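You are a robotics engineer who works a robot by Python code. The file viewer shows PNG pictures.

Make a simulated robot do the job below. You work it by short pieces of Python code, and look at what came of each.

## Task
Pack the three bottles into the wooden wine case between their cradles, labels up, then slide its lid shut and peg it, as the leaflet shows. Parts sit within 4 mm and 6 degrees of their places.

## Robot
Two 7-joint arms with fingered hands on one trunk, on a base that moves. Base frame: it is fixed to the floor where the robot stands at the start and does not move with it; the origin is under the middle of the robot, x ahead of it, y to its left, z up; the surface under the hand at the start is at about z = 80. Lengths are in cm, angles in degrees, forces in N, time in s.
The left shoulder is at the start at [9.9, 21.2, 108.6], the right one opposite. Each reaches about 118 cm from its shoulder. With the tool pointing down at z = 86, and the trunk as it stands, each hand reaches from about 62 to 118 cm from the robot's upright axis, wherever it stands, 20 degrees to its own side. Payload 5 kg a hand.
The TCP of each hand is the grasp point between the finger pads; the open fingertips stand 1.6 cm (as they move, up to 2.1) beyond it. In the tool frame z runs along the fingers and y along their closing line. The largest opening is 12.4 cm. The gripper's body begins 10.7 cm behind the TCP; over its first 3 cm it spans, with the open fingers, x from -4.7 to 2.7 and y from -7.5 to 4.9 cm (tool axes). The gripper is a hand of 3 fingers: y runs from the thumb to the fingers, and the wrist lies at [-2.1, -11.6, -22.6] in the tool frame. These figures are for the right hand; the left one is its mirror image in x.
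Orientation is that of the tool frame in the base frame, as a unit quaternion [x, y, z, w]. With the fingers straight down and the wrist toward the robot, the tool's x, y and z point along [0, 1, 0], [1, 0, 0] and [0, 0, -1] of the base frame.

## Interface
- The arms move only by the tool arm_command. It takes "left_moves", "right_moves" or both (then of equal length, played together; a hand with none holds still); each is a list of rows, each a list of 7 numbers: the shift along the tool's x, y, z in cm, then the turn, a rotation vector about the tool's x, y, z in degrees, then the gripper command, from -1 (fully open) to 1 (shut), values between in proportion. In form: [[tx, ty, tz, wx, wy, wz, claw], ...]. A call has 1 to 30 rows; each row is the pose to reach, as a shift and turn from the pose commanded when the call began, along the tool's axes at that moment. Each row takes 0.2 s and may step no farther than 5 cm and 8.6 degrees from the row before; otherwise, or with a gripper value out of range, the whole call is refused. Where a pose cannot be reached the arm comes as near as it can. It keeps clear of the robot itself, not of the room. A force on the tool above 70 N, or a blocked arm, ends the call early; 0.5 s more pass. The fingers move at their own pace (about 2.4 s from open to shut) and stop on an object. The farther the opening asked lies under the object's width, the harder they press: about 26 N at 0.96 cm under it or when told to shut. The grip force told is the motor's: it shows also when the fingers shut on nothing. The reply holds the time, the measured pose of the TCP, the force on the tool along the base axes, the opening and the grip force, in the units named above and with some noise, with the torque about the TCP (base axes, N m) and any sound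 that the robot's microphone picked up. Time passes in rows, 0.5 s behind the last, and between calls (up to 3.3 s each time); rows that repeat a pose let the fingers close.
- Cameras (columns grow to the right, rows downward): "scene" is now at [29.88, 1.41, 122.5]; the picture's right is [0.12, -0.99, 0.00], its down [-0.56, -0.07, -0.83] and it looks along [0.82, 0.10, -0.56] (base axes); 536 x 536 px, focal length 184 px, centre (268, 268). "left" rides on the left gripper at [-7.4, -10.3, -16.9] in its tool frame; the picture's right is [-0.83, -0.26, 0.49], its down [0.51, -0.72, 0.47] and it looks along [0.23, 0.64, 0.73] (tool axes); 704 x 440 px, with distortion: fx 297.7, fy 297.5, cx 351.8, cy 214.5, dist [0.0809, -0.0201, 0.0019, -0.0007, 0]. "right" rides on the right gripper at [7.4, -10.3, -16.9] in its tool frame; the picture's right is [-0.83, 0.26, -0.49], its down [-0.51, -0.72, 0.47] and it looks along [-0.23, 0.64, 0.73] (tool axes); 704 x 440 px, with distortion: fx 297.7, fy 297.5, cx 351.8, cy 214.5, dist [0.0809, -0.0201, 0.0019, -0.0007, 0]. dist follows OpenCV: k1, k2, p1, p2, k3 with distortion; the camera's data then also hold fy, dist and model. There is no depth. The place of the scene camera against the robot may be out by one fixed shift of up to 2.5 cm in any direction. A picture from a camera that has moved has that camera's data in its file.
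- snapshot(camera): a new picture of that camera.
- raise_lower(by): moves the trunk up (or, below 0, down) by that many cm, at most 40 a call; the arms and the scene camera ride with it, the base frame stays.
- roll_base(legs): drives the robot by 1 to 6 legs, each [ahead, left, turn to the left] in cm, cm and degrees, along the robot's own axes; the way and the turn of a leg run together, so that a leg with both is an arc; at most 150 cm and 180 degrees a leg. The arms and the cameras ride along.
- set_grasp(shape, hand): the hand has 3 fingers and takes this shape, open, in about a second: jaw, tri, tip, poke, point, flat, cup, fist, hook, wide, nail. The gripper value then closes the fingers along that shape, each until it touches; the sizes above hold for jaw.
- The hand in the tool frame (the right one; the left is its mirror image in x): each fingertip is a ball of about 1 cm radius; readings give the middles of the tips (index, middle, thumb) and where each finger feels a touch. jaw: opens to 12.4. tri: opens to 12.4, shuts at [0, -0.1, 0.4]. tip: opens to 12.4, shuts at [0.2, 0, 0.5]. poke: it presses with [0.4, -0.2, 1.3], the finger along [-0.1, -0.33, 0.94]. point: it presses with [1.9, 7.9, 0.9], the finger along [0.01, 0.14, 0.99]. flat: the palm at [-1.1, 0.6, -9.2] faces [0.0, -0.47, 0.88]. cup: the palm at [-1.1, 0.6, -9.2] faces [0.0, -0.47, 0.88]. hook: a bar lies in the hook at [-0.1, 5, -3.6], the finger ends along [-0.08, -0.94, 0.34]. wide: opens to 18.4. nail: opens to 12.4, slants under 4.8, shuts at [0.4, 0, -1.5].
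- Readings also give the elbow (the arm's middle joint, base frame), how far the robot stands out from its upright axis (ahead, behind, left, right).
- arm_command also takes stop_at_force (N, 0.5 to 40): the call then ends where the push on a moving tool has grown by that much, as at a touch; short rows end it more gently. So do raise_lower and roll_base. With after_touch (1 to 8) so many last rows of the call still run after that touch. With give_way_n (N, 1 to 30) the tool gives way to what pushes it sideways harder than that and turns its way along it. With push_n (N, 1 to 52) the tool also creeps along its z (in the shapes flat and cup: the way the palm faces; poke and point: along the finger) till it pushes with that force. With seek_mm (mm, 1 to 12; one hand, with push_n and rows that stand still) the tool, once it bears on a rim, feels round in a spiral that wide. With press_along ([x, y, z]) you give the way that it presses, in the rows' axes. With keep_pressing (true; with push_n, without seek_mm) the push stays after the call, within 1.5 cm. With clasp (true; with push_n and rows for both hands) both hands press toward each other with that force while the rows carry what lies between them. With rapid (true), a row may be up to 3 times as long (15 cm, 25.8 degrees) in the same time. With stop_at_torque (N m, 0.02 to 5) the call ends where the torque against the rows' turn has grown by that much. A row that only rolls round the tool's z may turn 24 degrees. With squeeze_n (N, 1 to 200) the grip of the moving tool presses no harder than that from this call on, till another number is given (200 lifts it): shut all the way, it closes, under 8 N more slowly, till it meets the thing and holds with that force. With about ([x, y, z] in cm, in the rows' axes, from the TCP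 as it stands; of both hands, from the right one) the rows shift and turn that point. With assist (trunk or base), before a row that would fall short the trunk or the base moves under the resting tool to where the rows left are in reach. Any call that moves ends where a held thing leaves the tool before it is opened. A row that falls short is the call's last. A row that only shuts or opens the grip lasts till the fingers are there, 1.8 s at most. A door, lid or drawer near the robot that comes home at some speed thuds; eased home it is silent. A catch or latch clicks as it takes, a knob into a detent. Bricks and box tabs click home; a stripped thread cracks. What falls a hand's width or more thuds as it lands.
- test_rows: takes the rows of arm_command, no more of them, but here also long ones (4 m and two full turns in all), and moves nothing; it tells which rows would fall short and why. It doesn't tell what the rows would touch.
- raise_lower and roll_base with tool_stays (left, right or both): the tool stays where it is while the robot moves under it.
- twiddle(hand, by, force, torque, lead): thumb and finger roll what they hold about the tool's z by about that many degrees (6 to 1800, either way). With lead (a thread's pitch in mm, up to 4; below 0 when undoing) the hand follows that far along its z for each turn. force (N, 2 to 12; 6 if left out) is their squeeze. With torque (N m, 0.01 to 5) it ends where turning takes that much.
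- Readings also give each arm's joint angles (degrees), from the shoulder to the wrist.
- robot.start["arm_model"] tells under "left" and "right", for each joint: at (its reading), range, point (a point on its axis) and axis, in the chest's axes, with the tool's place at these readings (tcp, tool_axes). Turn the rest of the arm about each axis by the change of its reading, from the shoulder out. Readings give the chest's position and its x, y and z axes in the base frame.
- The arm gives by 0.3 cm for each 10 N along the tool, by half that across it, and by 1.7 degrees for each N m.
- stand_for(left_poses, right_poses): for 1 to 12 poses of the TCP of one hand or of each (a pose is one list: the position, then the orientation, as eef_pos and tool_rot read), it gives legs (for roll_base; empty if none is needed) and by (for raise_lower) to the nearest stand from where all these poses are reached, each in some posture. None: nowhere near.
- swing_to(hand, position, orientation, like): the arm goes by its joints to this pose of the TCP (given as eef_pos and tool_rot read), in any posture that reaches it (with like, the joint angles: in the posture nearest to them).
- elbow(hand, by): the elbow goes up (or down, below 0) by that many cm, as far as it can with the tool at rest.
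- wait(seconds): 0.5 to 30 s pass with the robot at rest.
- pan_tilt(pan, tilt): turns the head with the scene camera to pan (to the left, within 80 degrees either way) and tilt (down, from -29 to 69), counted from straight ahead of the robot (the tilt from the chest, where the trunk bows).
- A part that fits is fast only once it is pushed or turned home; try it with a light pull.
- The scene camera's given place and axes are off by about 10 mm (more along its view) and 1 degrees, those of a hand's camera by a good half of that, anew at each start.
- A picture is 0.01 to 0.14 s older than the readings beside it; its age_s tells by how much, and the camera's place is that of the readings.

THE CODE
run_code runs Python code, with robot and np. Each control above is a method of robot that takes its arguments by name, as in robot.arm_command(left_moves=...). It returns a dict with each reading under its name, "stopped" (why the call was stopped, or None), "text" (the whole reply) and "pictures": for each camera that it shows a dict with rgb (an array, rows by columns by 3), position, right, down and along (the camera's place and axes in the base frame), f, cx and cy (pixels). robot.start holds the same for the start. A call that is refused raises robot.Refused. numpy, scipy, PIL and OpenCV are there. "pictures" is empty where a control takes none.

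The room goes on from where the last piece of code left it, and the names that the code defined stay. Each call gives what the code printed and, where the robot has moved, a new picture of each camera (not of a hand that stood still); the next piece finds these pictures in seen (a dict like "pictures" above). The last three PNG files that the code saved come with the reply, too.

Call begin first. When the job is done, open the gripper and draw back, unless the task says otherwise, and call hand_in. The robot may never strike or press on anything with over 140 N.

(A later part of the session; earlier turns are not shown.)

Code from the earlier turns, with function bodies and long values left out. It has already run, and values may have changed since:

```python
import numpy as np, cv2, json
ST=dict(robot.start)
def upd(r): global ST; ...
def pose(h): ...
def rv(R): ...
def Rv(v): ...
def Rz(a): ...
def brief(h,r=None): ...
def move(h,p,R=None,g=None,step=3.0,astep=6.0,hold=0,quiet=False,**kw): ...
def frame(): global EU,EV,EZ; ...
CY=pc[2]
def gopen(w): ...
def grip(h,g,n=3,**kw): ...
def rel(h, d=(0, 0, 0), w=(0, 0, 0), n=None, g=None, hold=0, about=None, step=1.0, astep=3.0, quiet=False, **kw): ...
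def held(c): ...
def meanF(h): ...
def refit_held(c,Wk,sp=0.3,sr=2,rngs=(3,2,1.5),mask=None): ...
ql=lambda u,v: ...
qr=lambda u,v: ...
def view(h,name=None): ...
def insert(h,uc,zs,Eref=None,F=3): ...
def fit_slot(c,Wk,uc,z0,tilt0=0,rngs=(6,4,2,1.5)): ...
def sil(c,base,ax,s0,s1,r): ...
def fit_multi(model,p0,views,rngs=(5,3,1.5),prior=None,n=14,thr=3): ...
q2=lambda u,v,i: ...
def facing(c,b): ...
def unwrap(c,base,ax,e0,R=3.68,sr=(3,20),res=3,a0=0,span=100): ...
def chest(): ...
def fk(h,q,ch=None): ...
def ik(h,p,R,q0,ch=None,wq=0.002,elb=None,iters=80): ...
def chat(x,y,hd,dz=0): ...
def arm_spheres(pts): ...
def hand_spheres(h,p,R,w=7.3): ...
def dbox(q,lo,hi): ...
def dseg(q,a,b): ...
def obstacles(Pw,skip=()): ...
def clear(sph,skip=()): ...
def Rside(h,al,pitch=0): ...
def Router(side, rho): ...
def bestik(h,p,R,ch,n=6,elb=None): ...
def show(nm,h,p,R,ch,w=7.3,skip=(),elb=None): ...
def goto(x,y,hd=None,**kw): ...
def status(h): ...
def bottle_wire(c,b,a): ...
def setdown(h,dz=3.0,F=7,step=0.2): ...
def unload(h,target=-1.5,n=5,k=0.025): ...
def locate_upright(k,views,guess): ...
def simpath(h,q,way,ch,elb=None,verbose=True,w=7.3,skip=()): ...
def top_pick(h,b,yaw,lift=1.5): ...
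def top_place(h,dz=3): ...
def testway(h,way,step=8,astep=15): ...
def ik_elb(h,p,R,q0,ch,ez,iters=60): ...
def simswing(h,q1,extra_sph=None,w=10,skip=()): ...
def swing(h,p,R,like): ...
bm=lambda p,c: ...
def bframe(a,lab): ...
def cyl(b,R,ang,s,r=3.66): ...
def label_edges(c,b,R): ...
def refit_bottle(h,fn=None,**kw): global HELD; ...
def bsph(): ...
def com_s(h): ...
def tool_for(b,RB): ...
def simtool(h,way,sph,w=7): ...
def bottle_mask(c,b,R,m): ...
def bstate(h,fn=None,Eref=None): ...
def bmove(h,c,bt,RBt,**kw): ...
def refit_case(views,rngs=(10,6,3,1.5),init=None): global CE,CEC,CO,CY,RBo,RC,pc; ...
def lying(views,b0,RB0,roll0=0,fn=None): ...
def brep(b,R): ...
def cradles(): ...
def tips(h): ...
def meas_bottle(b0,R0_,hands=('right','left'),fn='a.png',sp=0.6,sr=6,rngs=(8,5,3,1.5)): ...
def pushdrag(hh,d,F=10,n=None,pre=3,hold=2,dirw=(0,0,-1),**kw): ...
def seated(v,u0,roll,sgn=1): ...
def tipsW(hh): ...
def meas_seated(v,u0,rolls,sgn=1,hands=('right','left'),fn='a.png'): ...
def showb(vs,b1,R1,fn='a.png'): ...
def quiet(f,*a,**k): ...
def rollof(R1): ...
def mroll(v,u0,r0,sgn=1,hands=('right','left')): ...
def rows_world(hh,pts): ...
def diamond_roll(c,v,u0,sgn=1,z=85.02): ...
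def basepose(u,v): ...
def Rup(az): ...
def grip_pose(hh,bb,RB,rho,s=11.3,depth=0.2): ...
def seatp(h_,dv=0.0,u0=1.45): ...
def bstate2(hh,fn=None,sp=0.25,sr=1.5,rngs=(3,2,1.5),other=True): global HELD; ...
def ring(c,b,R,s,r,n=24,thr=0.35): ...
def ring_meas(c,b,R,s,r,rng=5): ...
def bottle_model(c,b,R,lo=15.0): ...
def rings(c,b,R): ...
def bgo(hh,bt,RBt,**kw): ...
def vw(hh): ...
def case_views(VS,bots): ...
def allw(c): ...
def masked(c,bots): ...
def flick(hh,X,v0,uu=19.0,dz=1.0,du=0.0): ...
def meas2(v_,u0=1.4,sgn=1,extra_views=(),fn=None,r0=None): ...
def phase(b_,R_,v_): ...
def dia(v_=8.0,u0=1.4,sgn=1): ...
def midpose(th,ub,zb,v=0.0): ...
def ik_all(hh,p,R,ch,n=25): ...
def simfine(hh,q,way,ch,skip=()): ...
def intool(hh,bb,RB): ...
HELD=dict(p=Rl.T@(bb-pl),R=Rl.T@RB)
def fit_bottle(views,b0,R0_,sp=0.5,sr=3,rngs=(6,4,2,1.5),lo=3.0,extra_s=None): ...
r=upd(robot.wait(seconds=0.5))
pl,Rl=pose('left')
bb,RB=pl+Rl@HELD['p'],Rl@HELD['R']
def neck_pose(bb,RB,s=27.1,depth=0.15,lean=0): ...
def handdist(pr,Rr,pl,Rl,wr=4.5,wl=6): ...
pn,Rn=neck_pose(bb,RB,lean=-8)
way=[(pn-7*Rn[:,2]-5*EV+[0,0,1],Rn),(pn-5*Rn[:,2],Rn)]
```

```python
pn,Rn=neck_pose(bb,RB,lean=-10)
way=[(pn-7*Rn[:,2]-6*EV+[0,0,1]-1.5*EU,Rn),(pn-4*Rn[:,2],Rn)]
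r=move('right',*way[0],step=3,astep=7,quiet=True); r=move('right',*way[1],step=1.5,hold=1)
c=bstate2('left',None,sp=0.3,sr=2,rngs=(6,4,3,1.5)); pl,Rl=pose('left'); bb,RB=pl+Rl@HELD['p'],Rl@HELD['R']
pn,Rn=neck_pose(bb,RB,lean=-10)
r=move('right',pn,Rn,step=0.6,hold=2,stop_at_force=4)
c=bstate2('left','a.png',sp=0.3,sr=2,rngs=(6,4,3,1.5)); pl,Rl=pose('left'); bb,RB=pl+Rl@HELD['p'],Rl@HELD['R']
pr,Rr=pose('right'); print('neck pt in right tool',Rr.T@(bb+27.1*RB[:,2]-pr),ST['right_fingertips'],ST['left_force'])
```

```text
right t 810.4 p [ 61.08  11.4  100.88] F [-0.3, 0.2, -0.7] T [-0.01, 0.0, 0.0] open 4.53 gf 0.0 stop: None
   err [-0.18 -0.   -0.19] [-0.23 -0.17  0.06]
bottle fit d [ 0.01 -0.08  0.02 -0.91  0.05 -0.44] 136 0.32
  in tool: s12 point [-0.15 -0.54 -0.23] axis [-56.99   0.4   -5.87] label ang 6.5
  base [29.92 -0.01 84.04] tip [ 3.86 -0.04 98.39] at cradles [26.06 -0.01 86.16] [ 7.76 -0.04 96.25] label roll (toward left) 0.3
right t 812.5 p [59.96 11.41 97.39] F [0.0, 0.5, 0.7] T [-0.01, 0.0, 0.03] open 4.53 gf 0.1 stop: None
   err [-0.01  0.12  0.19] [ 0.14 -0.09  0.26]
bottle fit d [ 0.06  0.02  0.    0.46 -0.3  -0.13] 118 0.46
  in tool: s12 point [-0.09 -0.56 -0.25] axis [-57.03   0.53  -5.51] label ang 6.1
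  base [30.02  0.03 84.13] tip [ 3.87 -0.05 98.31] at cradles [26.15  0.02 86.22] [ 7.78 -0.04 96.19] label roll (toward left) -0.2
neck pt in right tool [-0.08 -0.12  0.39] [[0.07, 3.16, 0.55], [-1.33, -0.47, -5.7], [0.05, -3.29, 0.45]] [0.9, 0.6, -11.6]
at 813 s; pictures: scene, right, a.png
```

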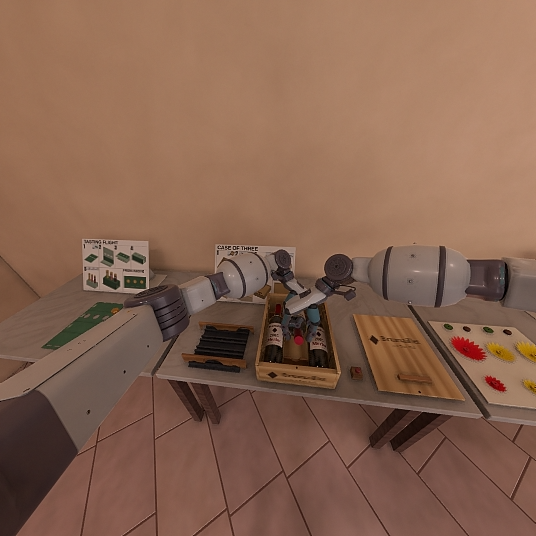

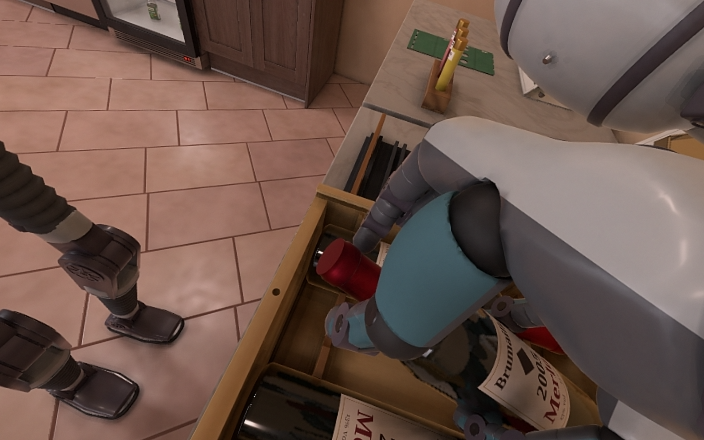

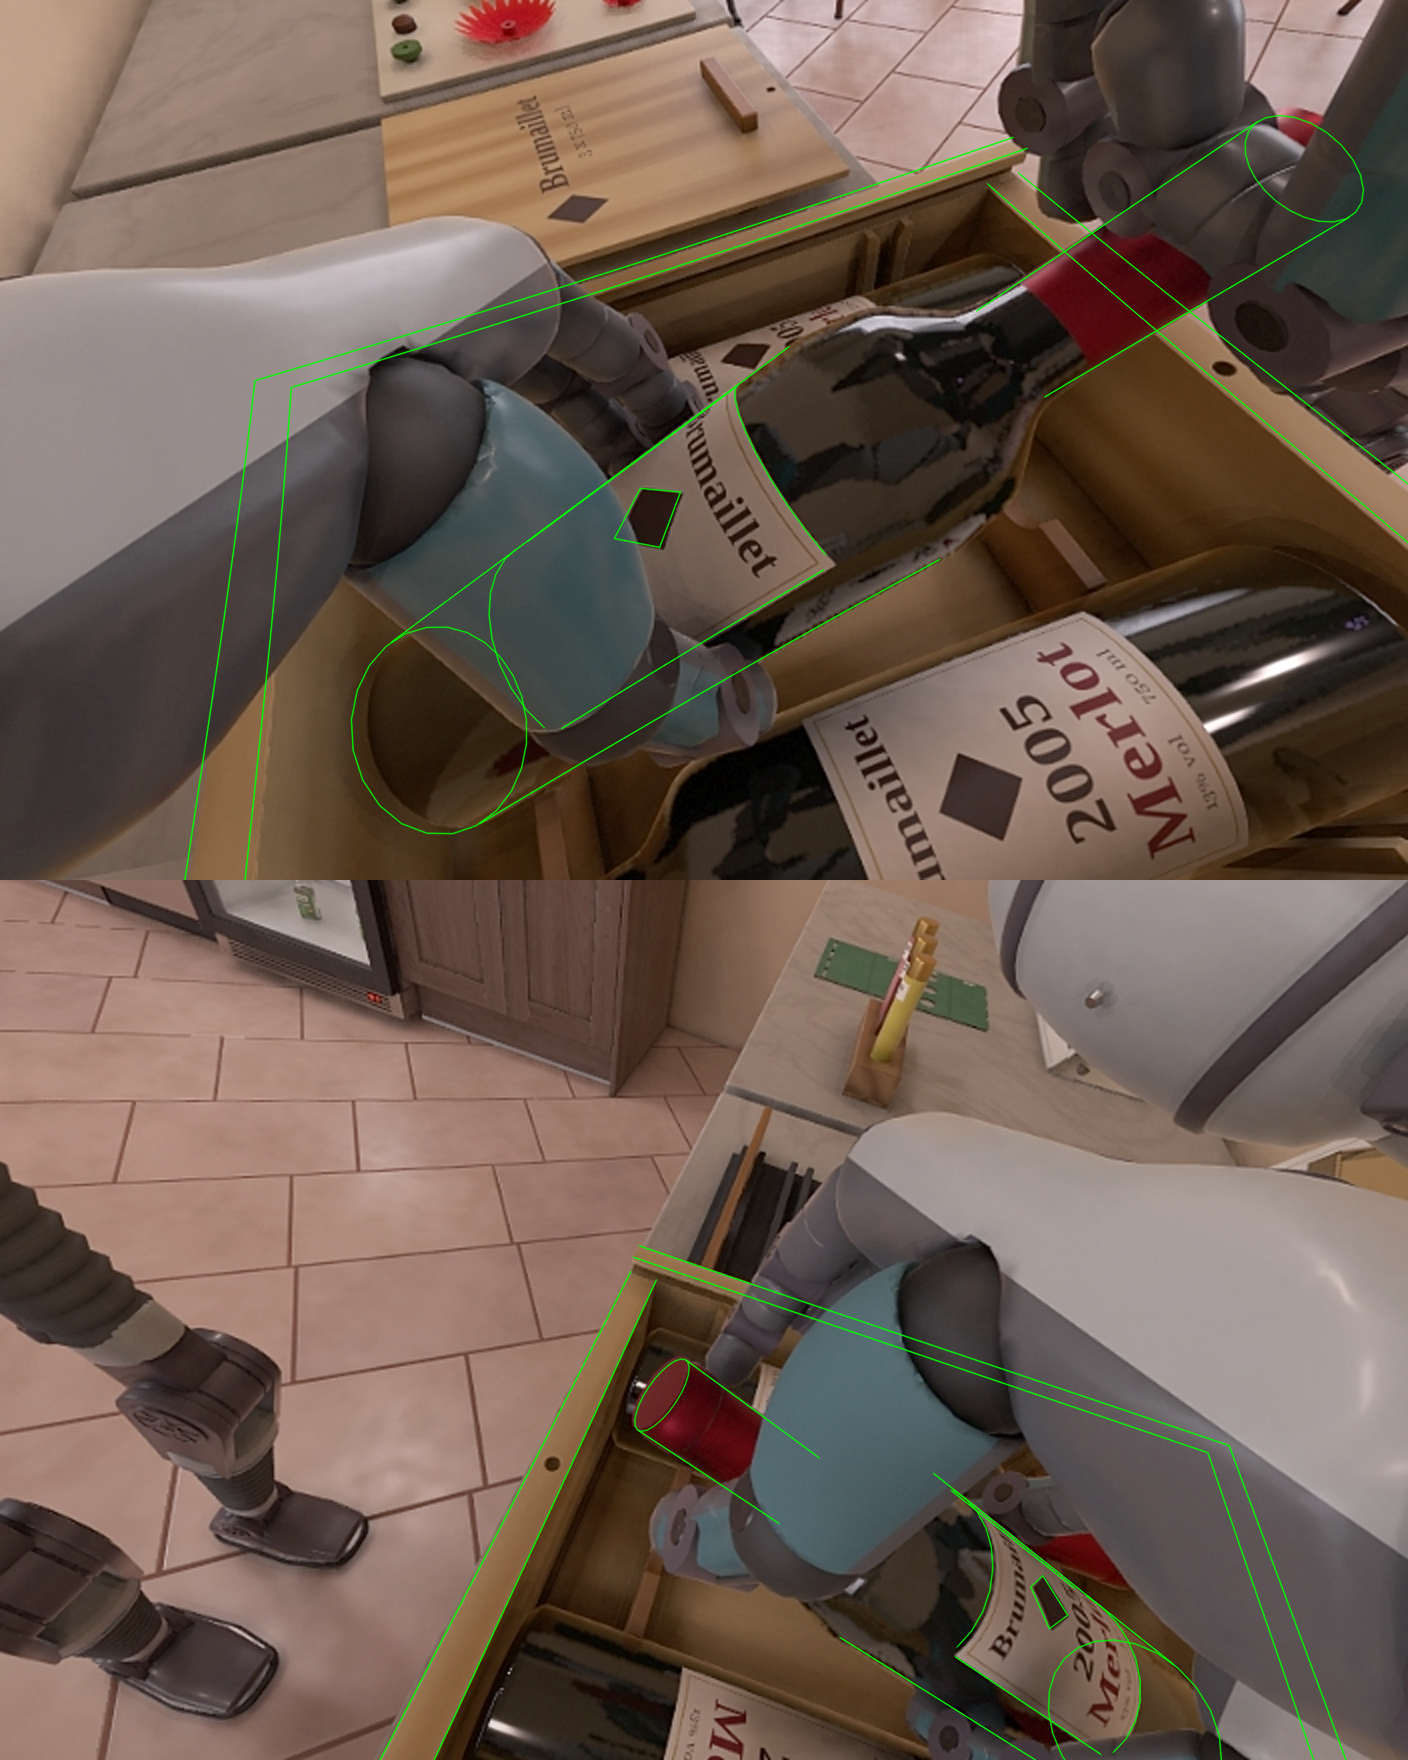

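```python
r=rel('right',Rr@np.array([0,-0.05,0.32]),hold=1,quiet=True)
r=grip('right',1,4,squeeze_n=200); r=upd(robot.wait(seconds=0.8)); brief('right'); brief('left'); print(ST['right_touch'],ST['right_fingertips'],ST['left_touch'])
c=bstate2('left','a.png',sp=0.3,sr=2,rngs=(4,3,1.5)); pl,Rl=pose('left'); bb,RB=pl+Rl@HELD['p'],Rl@HELD['R']
pr,Rr=pose('right'); print('neck pt in right tool',Rr.T@(bb+27.1*RB[:,2]-pr))
```

```text
right t 816.1 p [59.85 11.14 96.91] F [1.2, 0.3, -0.5] T [-0.01, -0.04, -0.05] open 2.14 gf 26.0 stop: None
left t 816.1 p [73.12 12.89 89.64] F [-0.2, 1.2, -9.2] T [-0.11, -0.01, -0.01] open 5.83 gf 26.2 stop: None
[[0.24, 1.46, 0.18], None, [-0.1, -1.28, -0.03]] [[0.19, 2.0, 0.56], [-1.29, -0.27, -6.98], [0.05, -2.03, 0.32]] [[-1.16, 2.94, 0.35], [1.33, 3.06, 0.27], [0.09, -4.04, 0.41]]
bottle fit d [-0.03 -0.05 -0.08 -0.19  0.54 -0.2 ] 113 0.37
  in tool: s12 point [-0.09 -0.5  -0.17] axis [-56.98   0.24  -6.04] label ang 6.1
  base [29.95 -0.03 84.02] tip [ 3.96  0.02 98.5 ] at cradles [26.1  -0.03 86.16] [ 7.84  0.01 96.33] label roll (toward left) -0.2
neck pt in right tool [-0.09  0.21 -0.36]
at 816 s; pictures: scene, right, a.png
```

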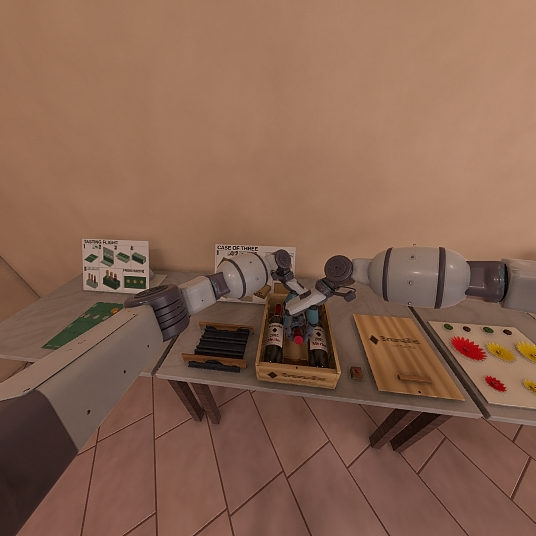

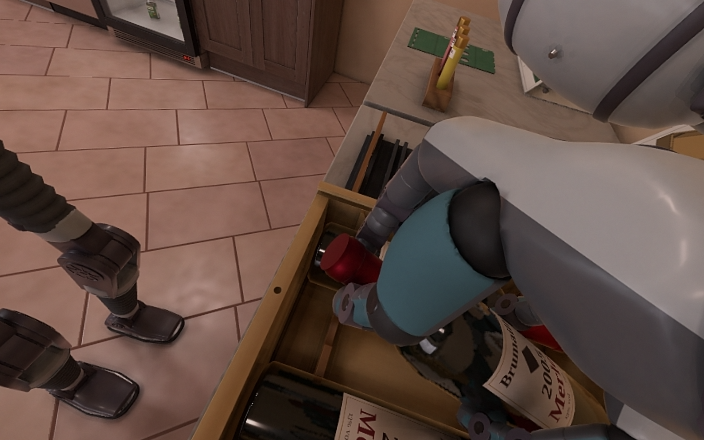

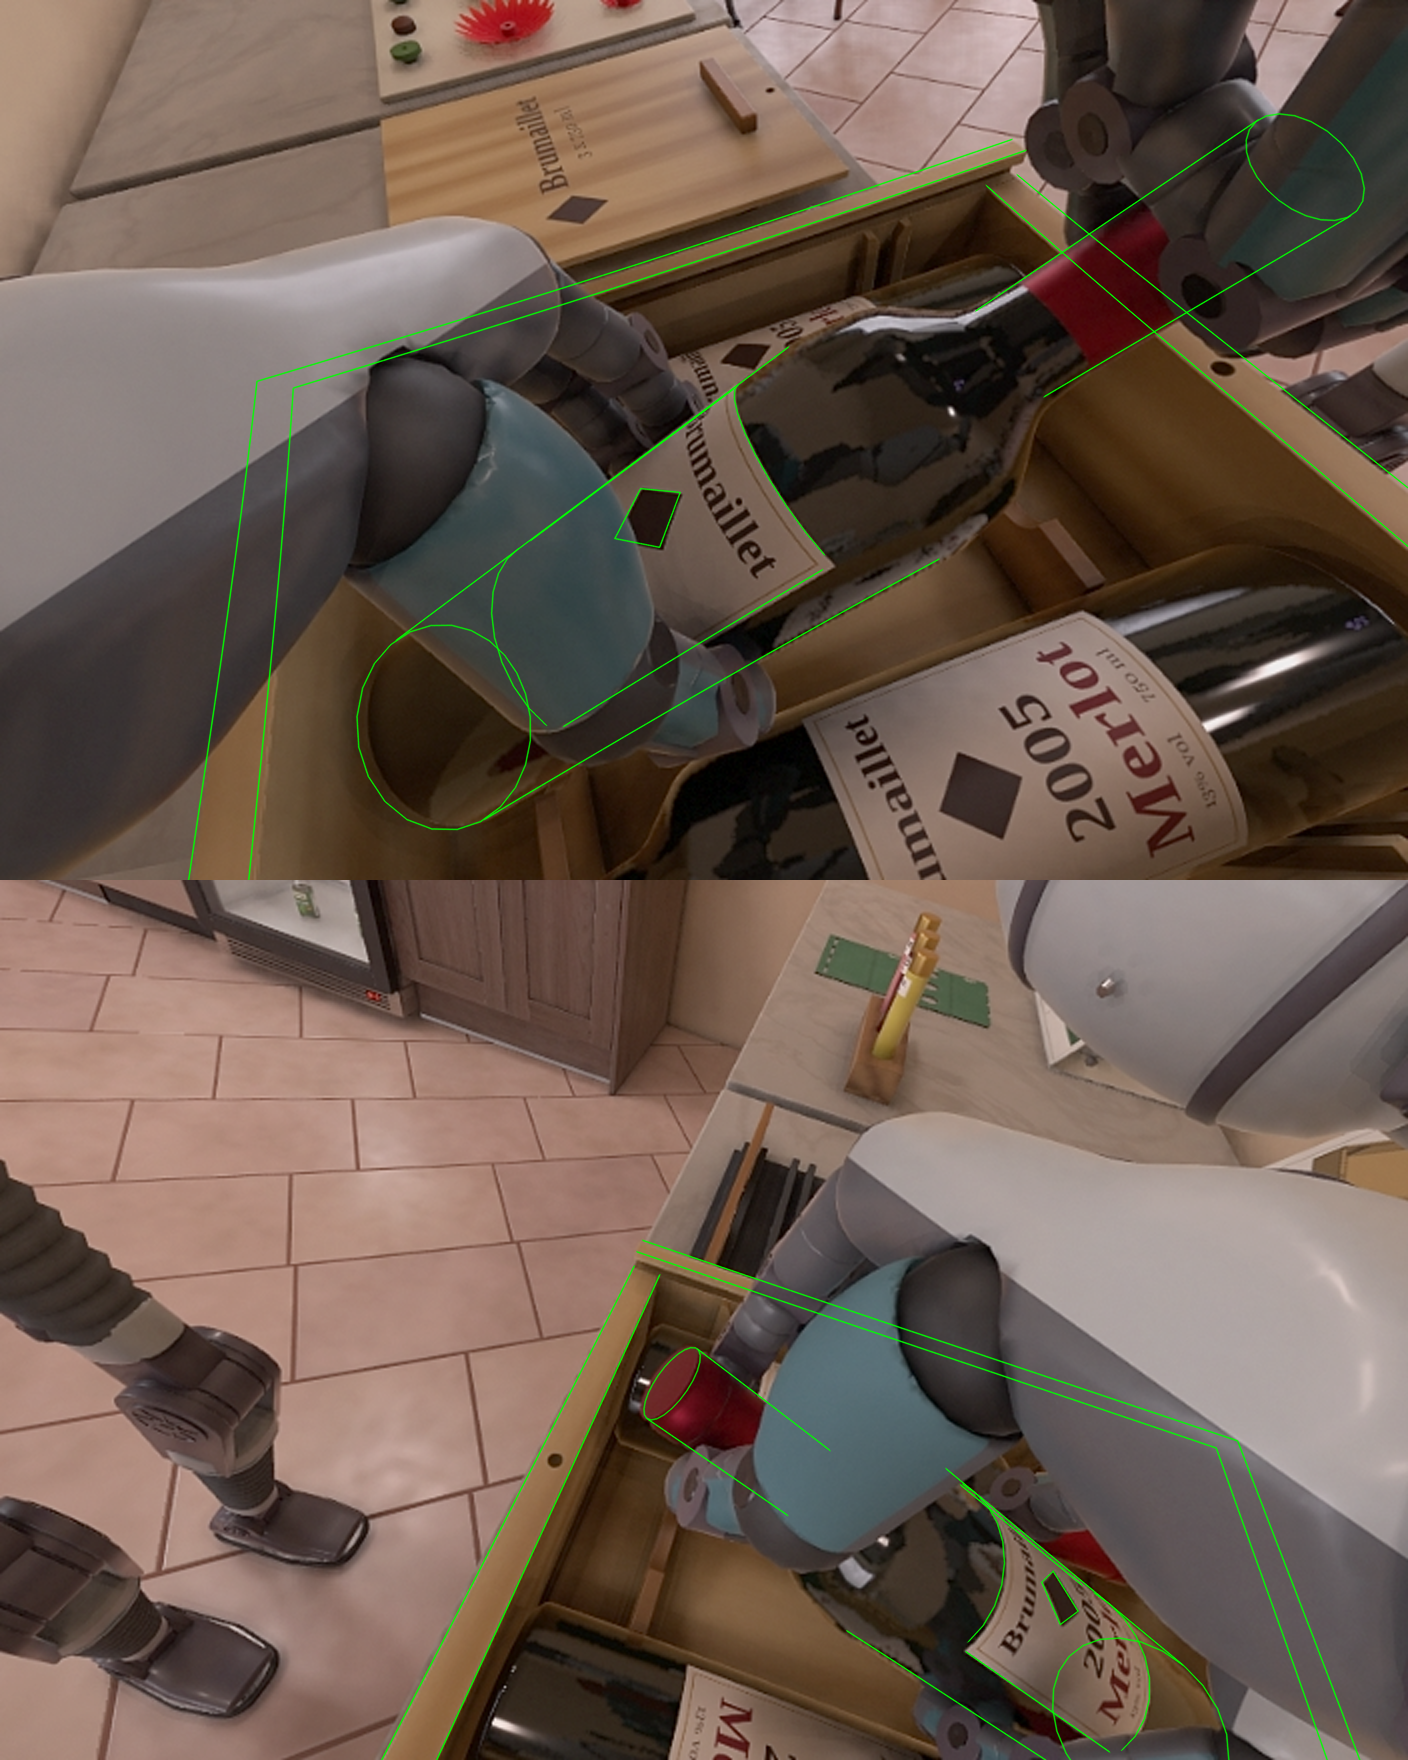

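```python
r=rel('left',[0,0,-0.2],hold=3,quiet=True); print(meanF('left'),meanF('right'))
pl,Rl=pose('left')
r=rel('left',Rl@np.array([0,-0.45,0]),g=gopen(7.3),n=4,hold=4,quiet=True); print(ST['left_opening'],meanF('left'),meanF('right'),ST['left_touch'] if 'left_touch' in r['text'] else 'no touch',ST['right_touch'])
r=rel('left',Rl@np.array([0,0,-2.5]),step=0.5,stop_at_force=6); print(ST['right_force'])
r=rel('left',Rl@np.array([0,0,-3.0]),g=gopen(8.5),step=1.0,stop_at_force=6); assert not r['stopped']
r=rel('left',np.array([0,0,6])+10*EV+1*EU,step=2.5,hold=2); print(meanF('right'),ST['right_touch'])
pr,Rr=pose('right'); HELD=dict(p=Rr.T@(bb-pr),R=Rr.T@RB)
c=bstate2('right','a.png',sp=0.3,sr=2,rngs=(8,5,3,1.5)); print('neck pt',HELD['p']+27.1*HELD['R'][:,2])
```

```text
[-1.18, 2.19, -6.14] [1.53, -1.23, 0.08]
7.41 [0.87, 2.17, 1.75] [1.63, -0.16, 0.04] [None, [1.28, 6.3, 0.12], None] [[0.2, 1.43, 0.24], None, [0.03, -1.26, 0.09]]
left t 820.6 p [74.13 13.06 91.76] F [0.3, 0.9, -0.3] T [-0.04, -0.01, 0.0] open 7.34 gf 0.0 stop: None
[2.5, 0.7, -0.3]
left t 822.5 p [75.38 12.89 94.51] F [0.0, 0.1, 0.4] T [-0.02, -0.03, 0.04] open 8.41 gf 0.0 stop: None
left t 824.2 p [ 74.71  22.98 100.49] F [0.8, 0.1, 0.8] T [0.0, -0.02, 0.01] open 8.42 gf 0.1 stop: None
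[2.13, -0.26, -0.21] [[0.26, 1.36, 0.27], None, [0.03, -1.25, 0.14]]
bottle fit d [-0.05 -0.14  0.05 -0.41  0.12  0.37] 131 0.27
  in tool: s12 point [-14.92  -0.11   2.27] axis [ 56.3    0.16 -10.65] label ang -0.2
  base [29.89 -0.05 84.06] tip [ 3.95 -0.1  98.63] at cradles [26.05 -0.06 86.22] [ 7.83 -0.09 96.45] label roll (toward left) 0.3
neck pt [-0.08 -0.07 -0.53]
at 824 s; pictures: scene, left, a.png
```

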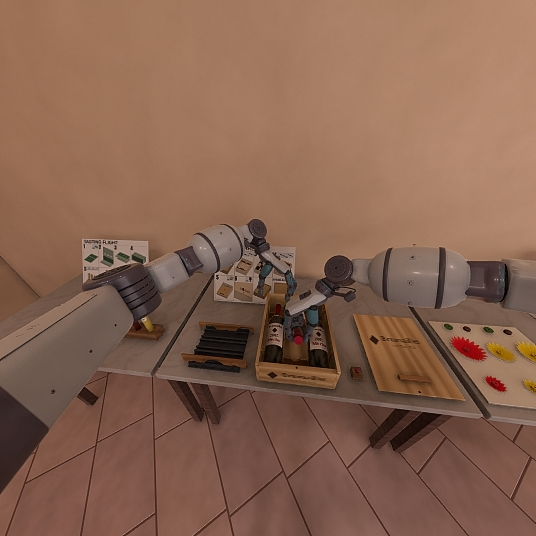

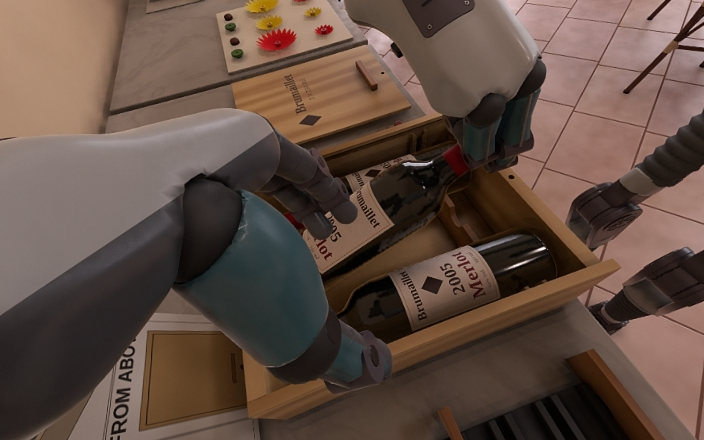

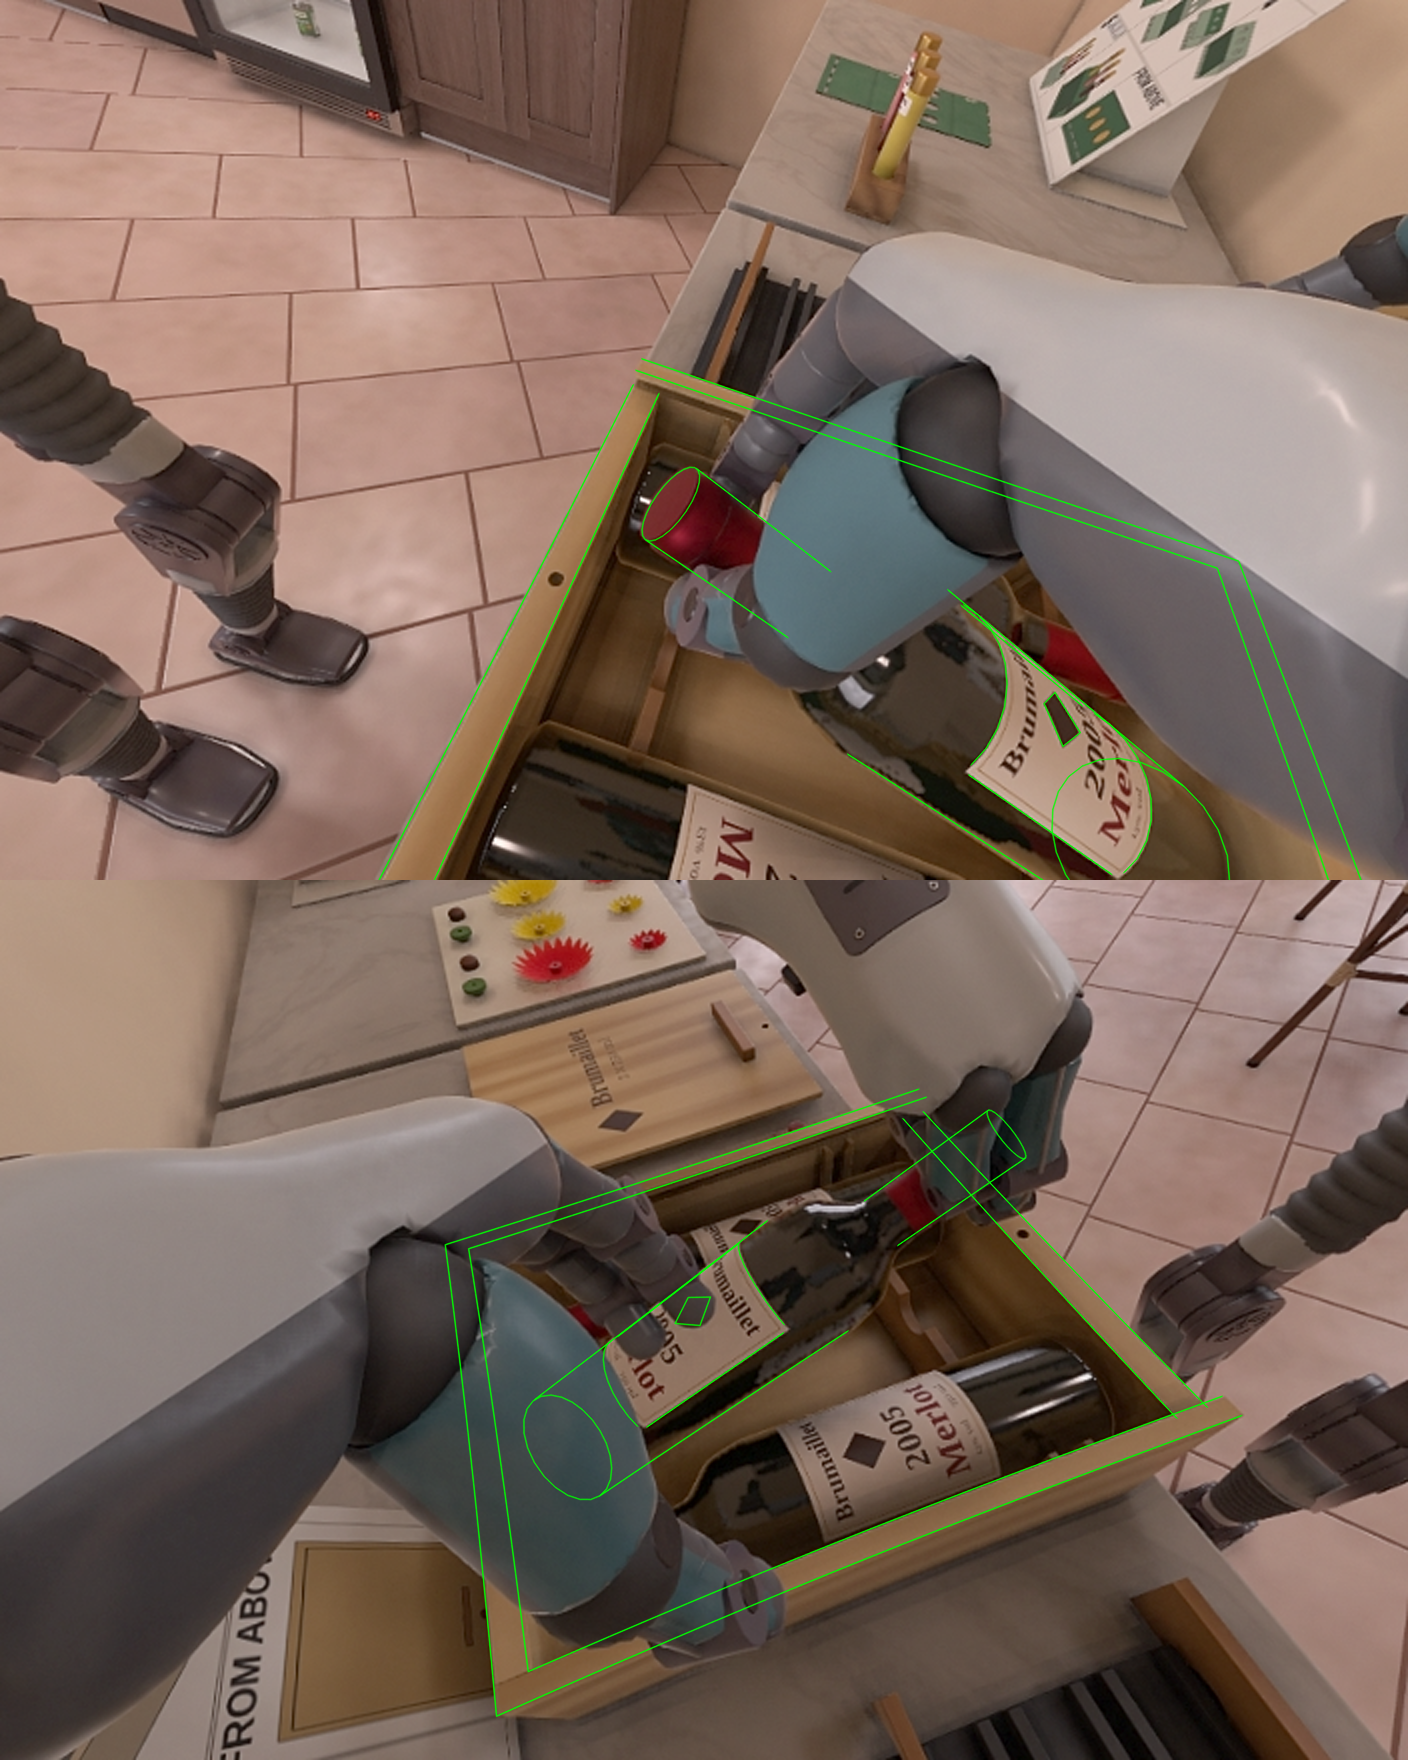

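```python
r=upd(robot.wait(seconds=0.5)); print(meanF('right'),ST['right_ft_torque'],meanF('left'))
def midseat(th,ub):
    t_=np.radians(th); zb=max(80.75+3.65*np.cos(t_),81.4+3.65*np.cos(t_)-(ub-3.65*np.sin(t_)-27.2)*np.tan(t_)); return midpose(th,ub,zb)
def ngo(bt,RBt,s=27.1,**kw):
    p,Rt=pose('right'); b=p+Rt@HELD['p']; R=Rt@HELD['R']; m=b+s*R[:,2]; mt=bt+s*RBt[:,2]
    kw.setdefault('step',0.5); kw.setdefault('astep',1.2)
    return rel('right',mt-m,rv(RBt@R.T),about=m,**kw)
r=ngo(*midseat(26.3,30.0),hold=3,stop_at_force=8); print(meanF('right'),ST['right_touch'])
c=bstate2('right','a.png',sp=0.3,sr=2,rngs=(8,5,3,1.5)); print('neck pt',HELD['p']+27.1*HELD['R'][:,2])
```

```text
[1.85, 0.16, -0.3] [-0.02, -0.02, -0.03] [-0.27, -0.05, -0.02]
right t 826.8 p [59.03 11.18 95.66] F [1.4, -0.1, -0.1] T [-0.03, -0.04, -0.04] open 2.08 gf 25.7 stop: None
[0.55, -0.06, 0.06] [[0.17, 1.35, 0.17], None, [-0.07, -1.29, 0.1]]
bottle fit d [ 0.07 -0.04 -0.01 -0.19 -0.36 -0.41] 134 0.3
  in tool: s12 point [-14.98  -0.16   2.27] axis [ 56.35   0.63 -10.32] label ang -0.2
  base [29.95 -0.16 84.09] tip [ 3.28  0.05 97.27] at cradles [26.01 -0.12 86.04] [ 7.27  0.02 95.3 ] label roll (toward left) 0.1
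neck pt [-0.13  0.01 -0.45]
at 827 s; pictures: scene, right, a.png
```

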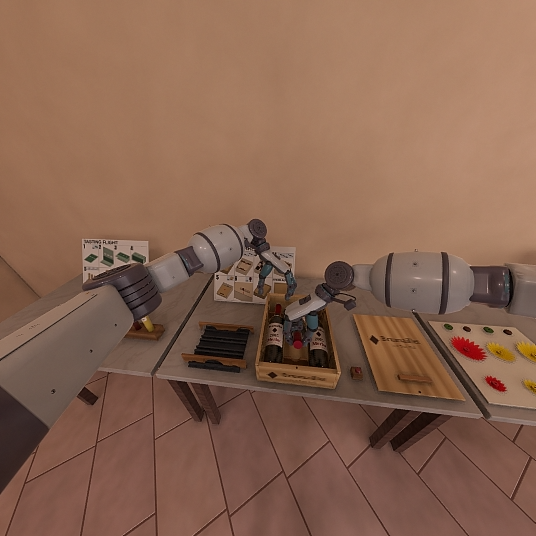

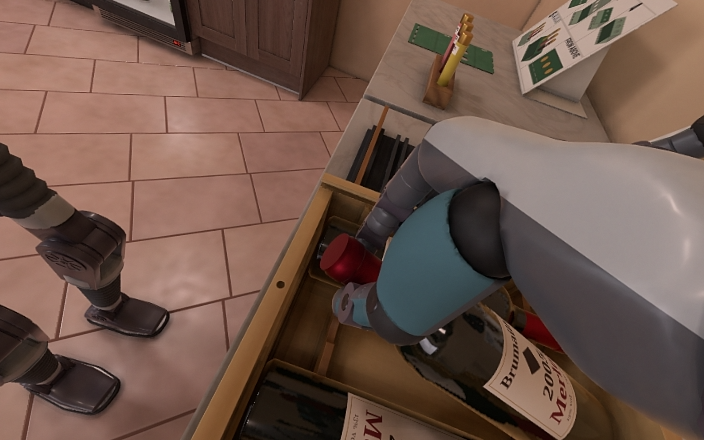

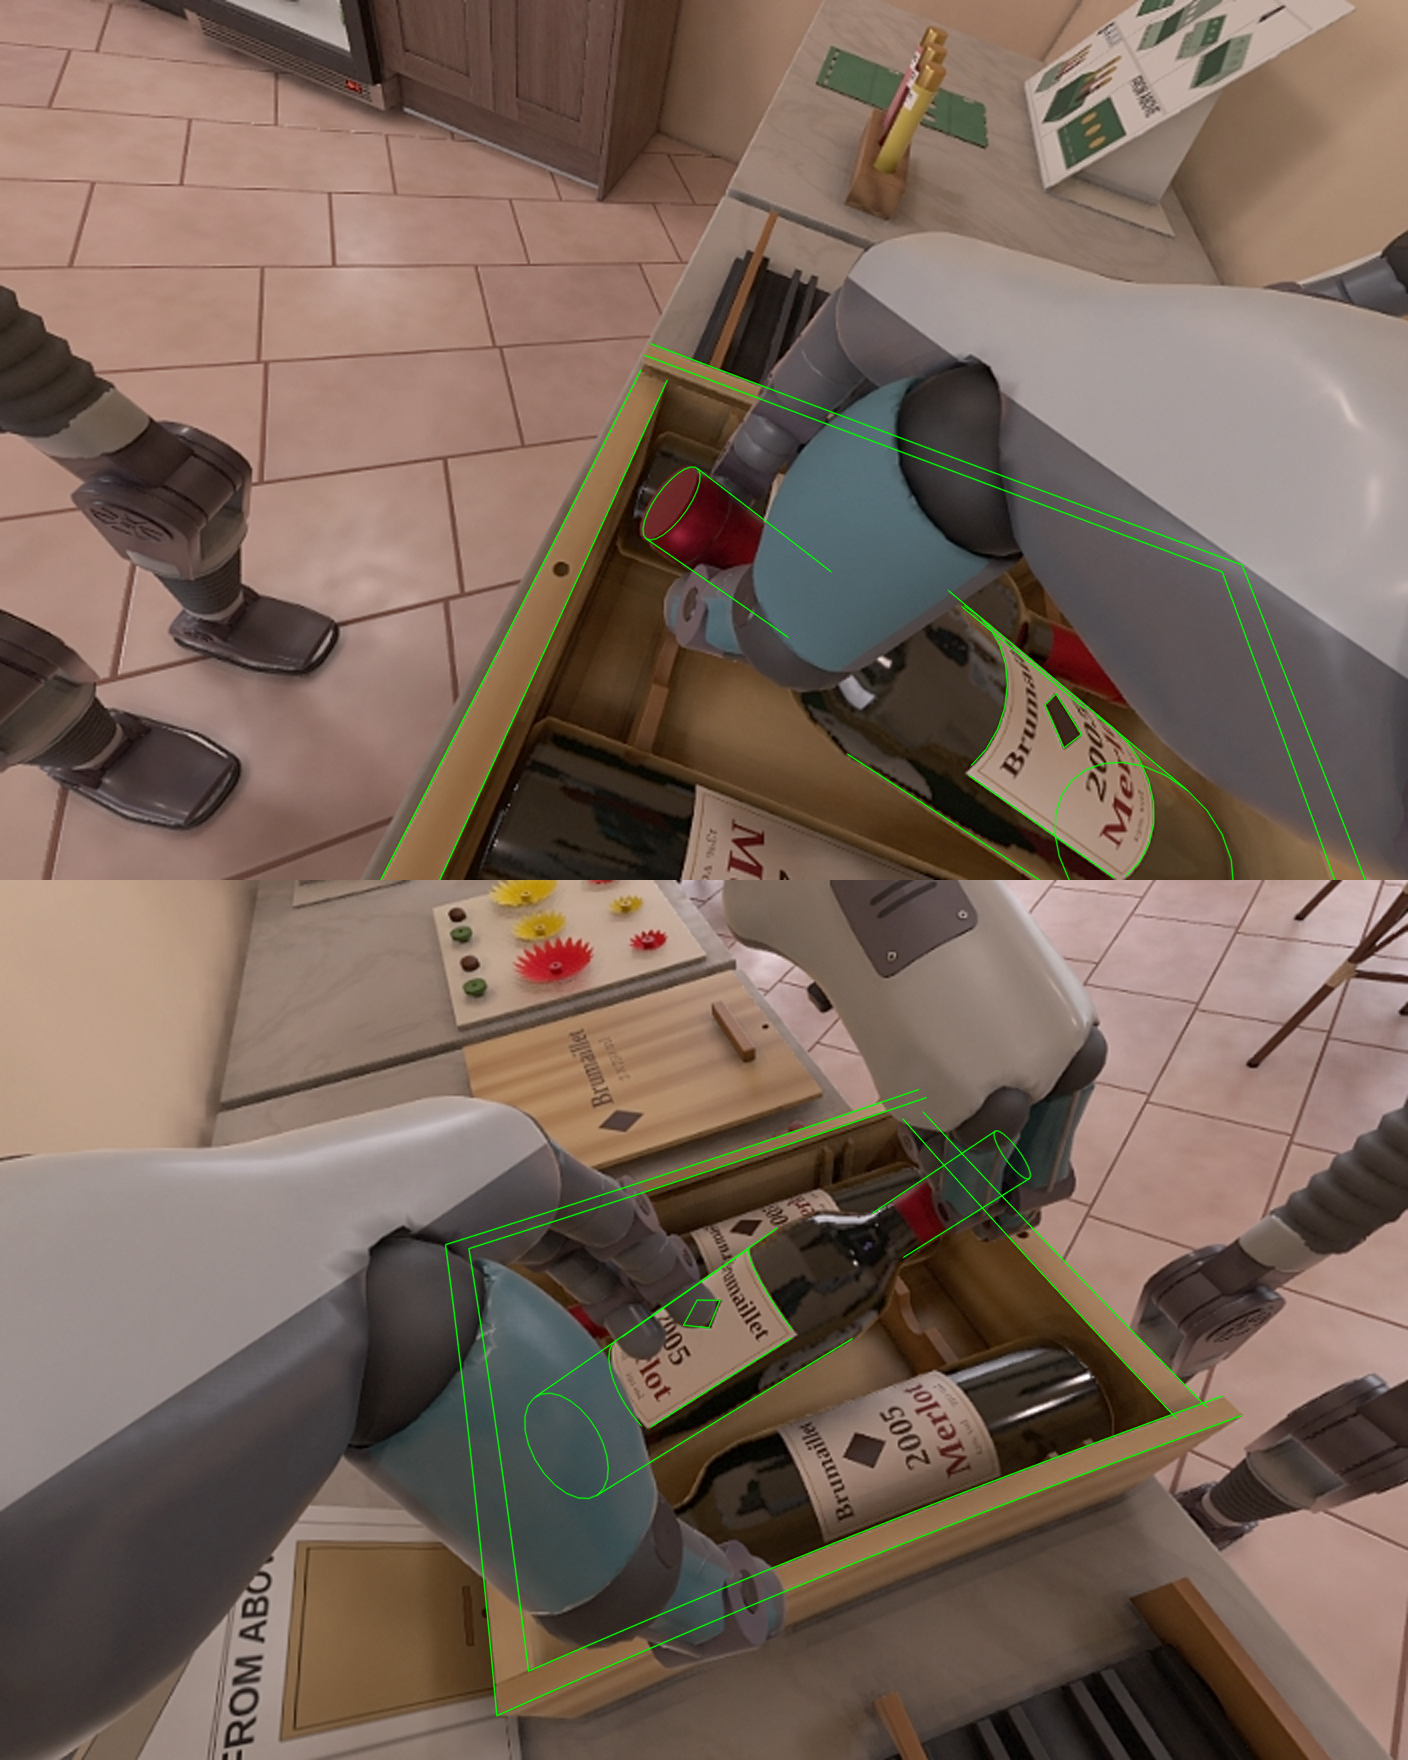

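```python
r=ngo(*midseat(21.5,30.35),stop_at_force=9); assert not r['stopped']
r=ngo(*midseat(17,30.65),hold=3,stop_at_force=9); print(meanF('right'),ST['right_touch'])
r=rel('left',np.array([0,0,4])+3*EV+3*EU,step=2,hold=1,quiet=True)
c=bstate2('right','a.png',sp=0.3,sr=2,rngs=(8,5,3,1.5)); print('neck pt',HELD['p']+27.1*HELD['R'][:,2])
```

```text
right t 828.2 p [58.9  11.09 93.67] F [0.5, 0.1, -0.5] T [-0.01, -0.03, -0.02] open 2.08 gf 25.9 stop: None
right t 830.0 p [58.3  11.21 91.95] F [0.6, 0.2, 0.1] T [-0.05, -0.02, 0.0] open 2.08 gf 26.7 stop: None
[-0.35, 0.02, 0.35] [[0.22, 1.44, 0.14], None, [0.08, -1.29, 0.15]]
bottle fit d [-0.15 -0.17 -0.06 -0.4   0.6  -0.36] 155 0.28
  in tool: s12 point [-14.81  -0.3    2.35] axis [ 56.23   1.07 -10.96] label ang -0.4
  base [30.45 -0.13 84.31] tip [ 2.07  0.1  93.23] at cradles [26.25 -0.1  85.63] [ 6.32  0.07 91.89] label roll (toward left) 0.1
neck pt [ 0.01 -0.02 -0.54]
at 832 s; pictures: scene, right, left, a.png
```

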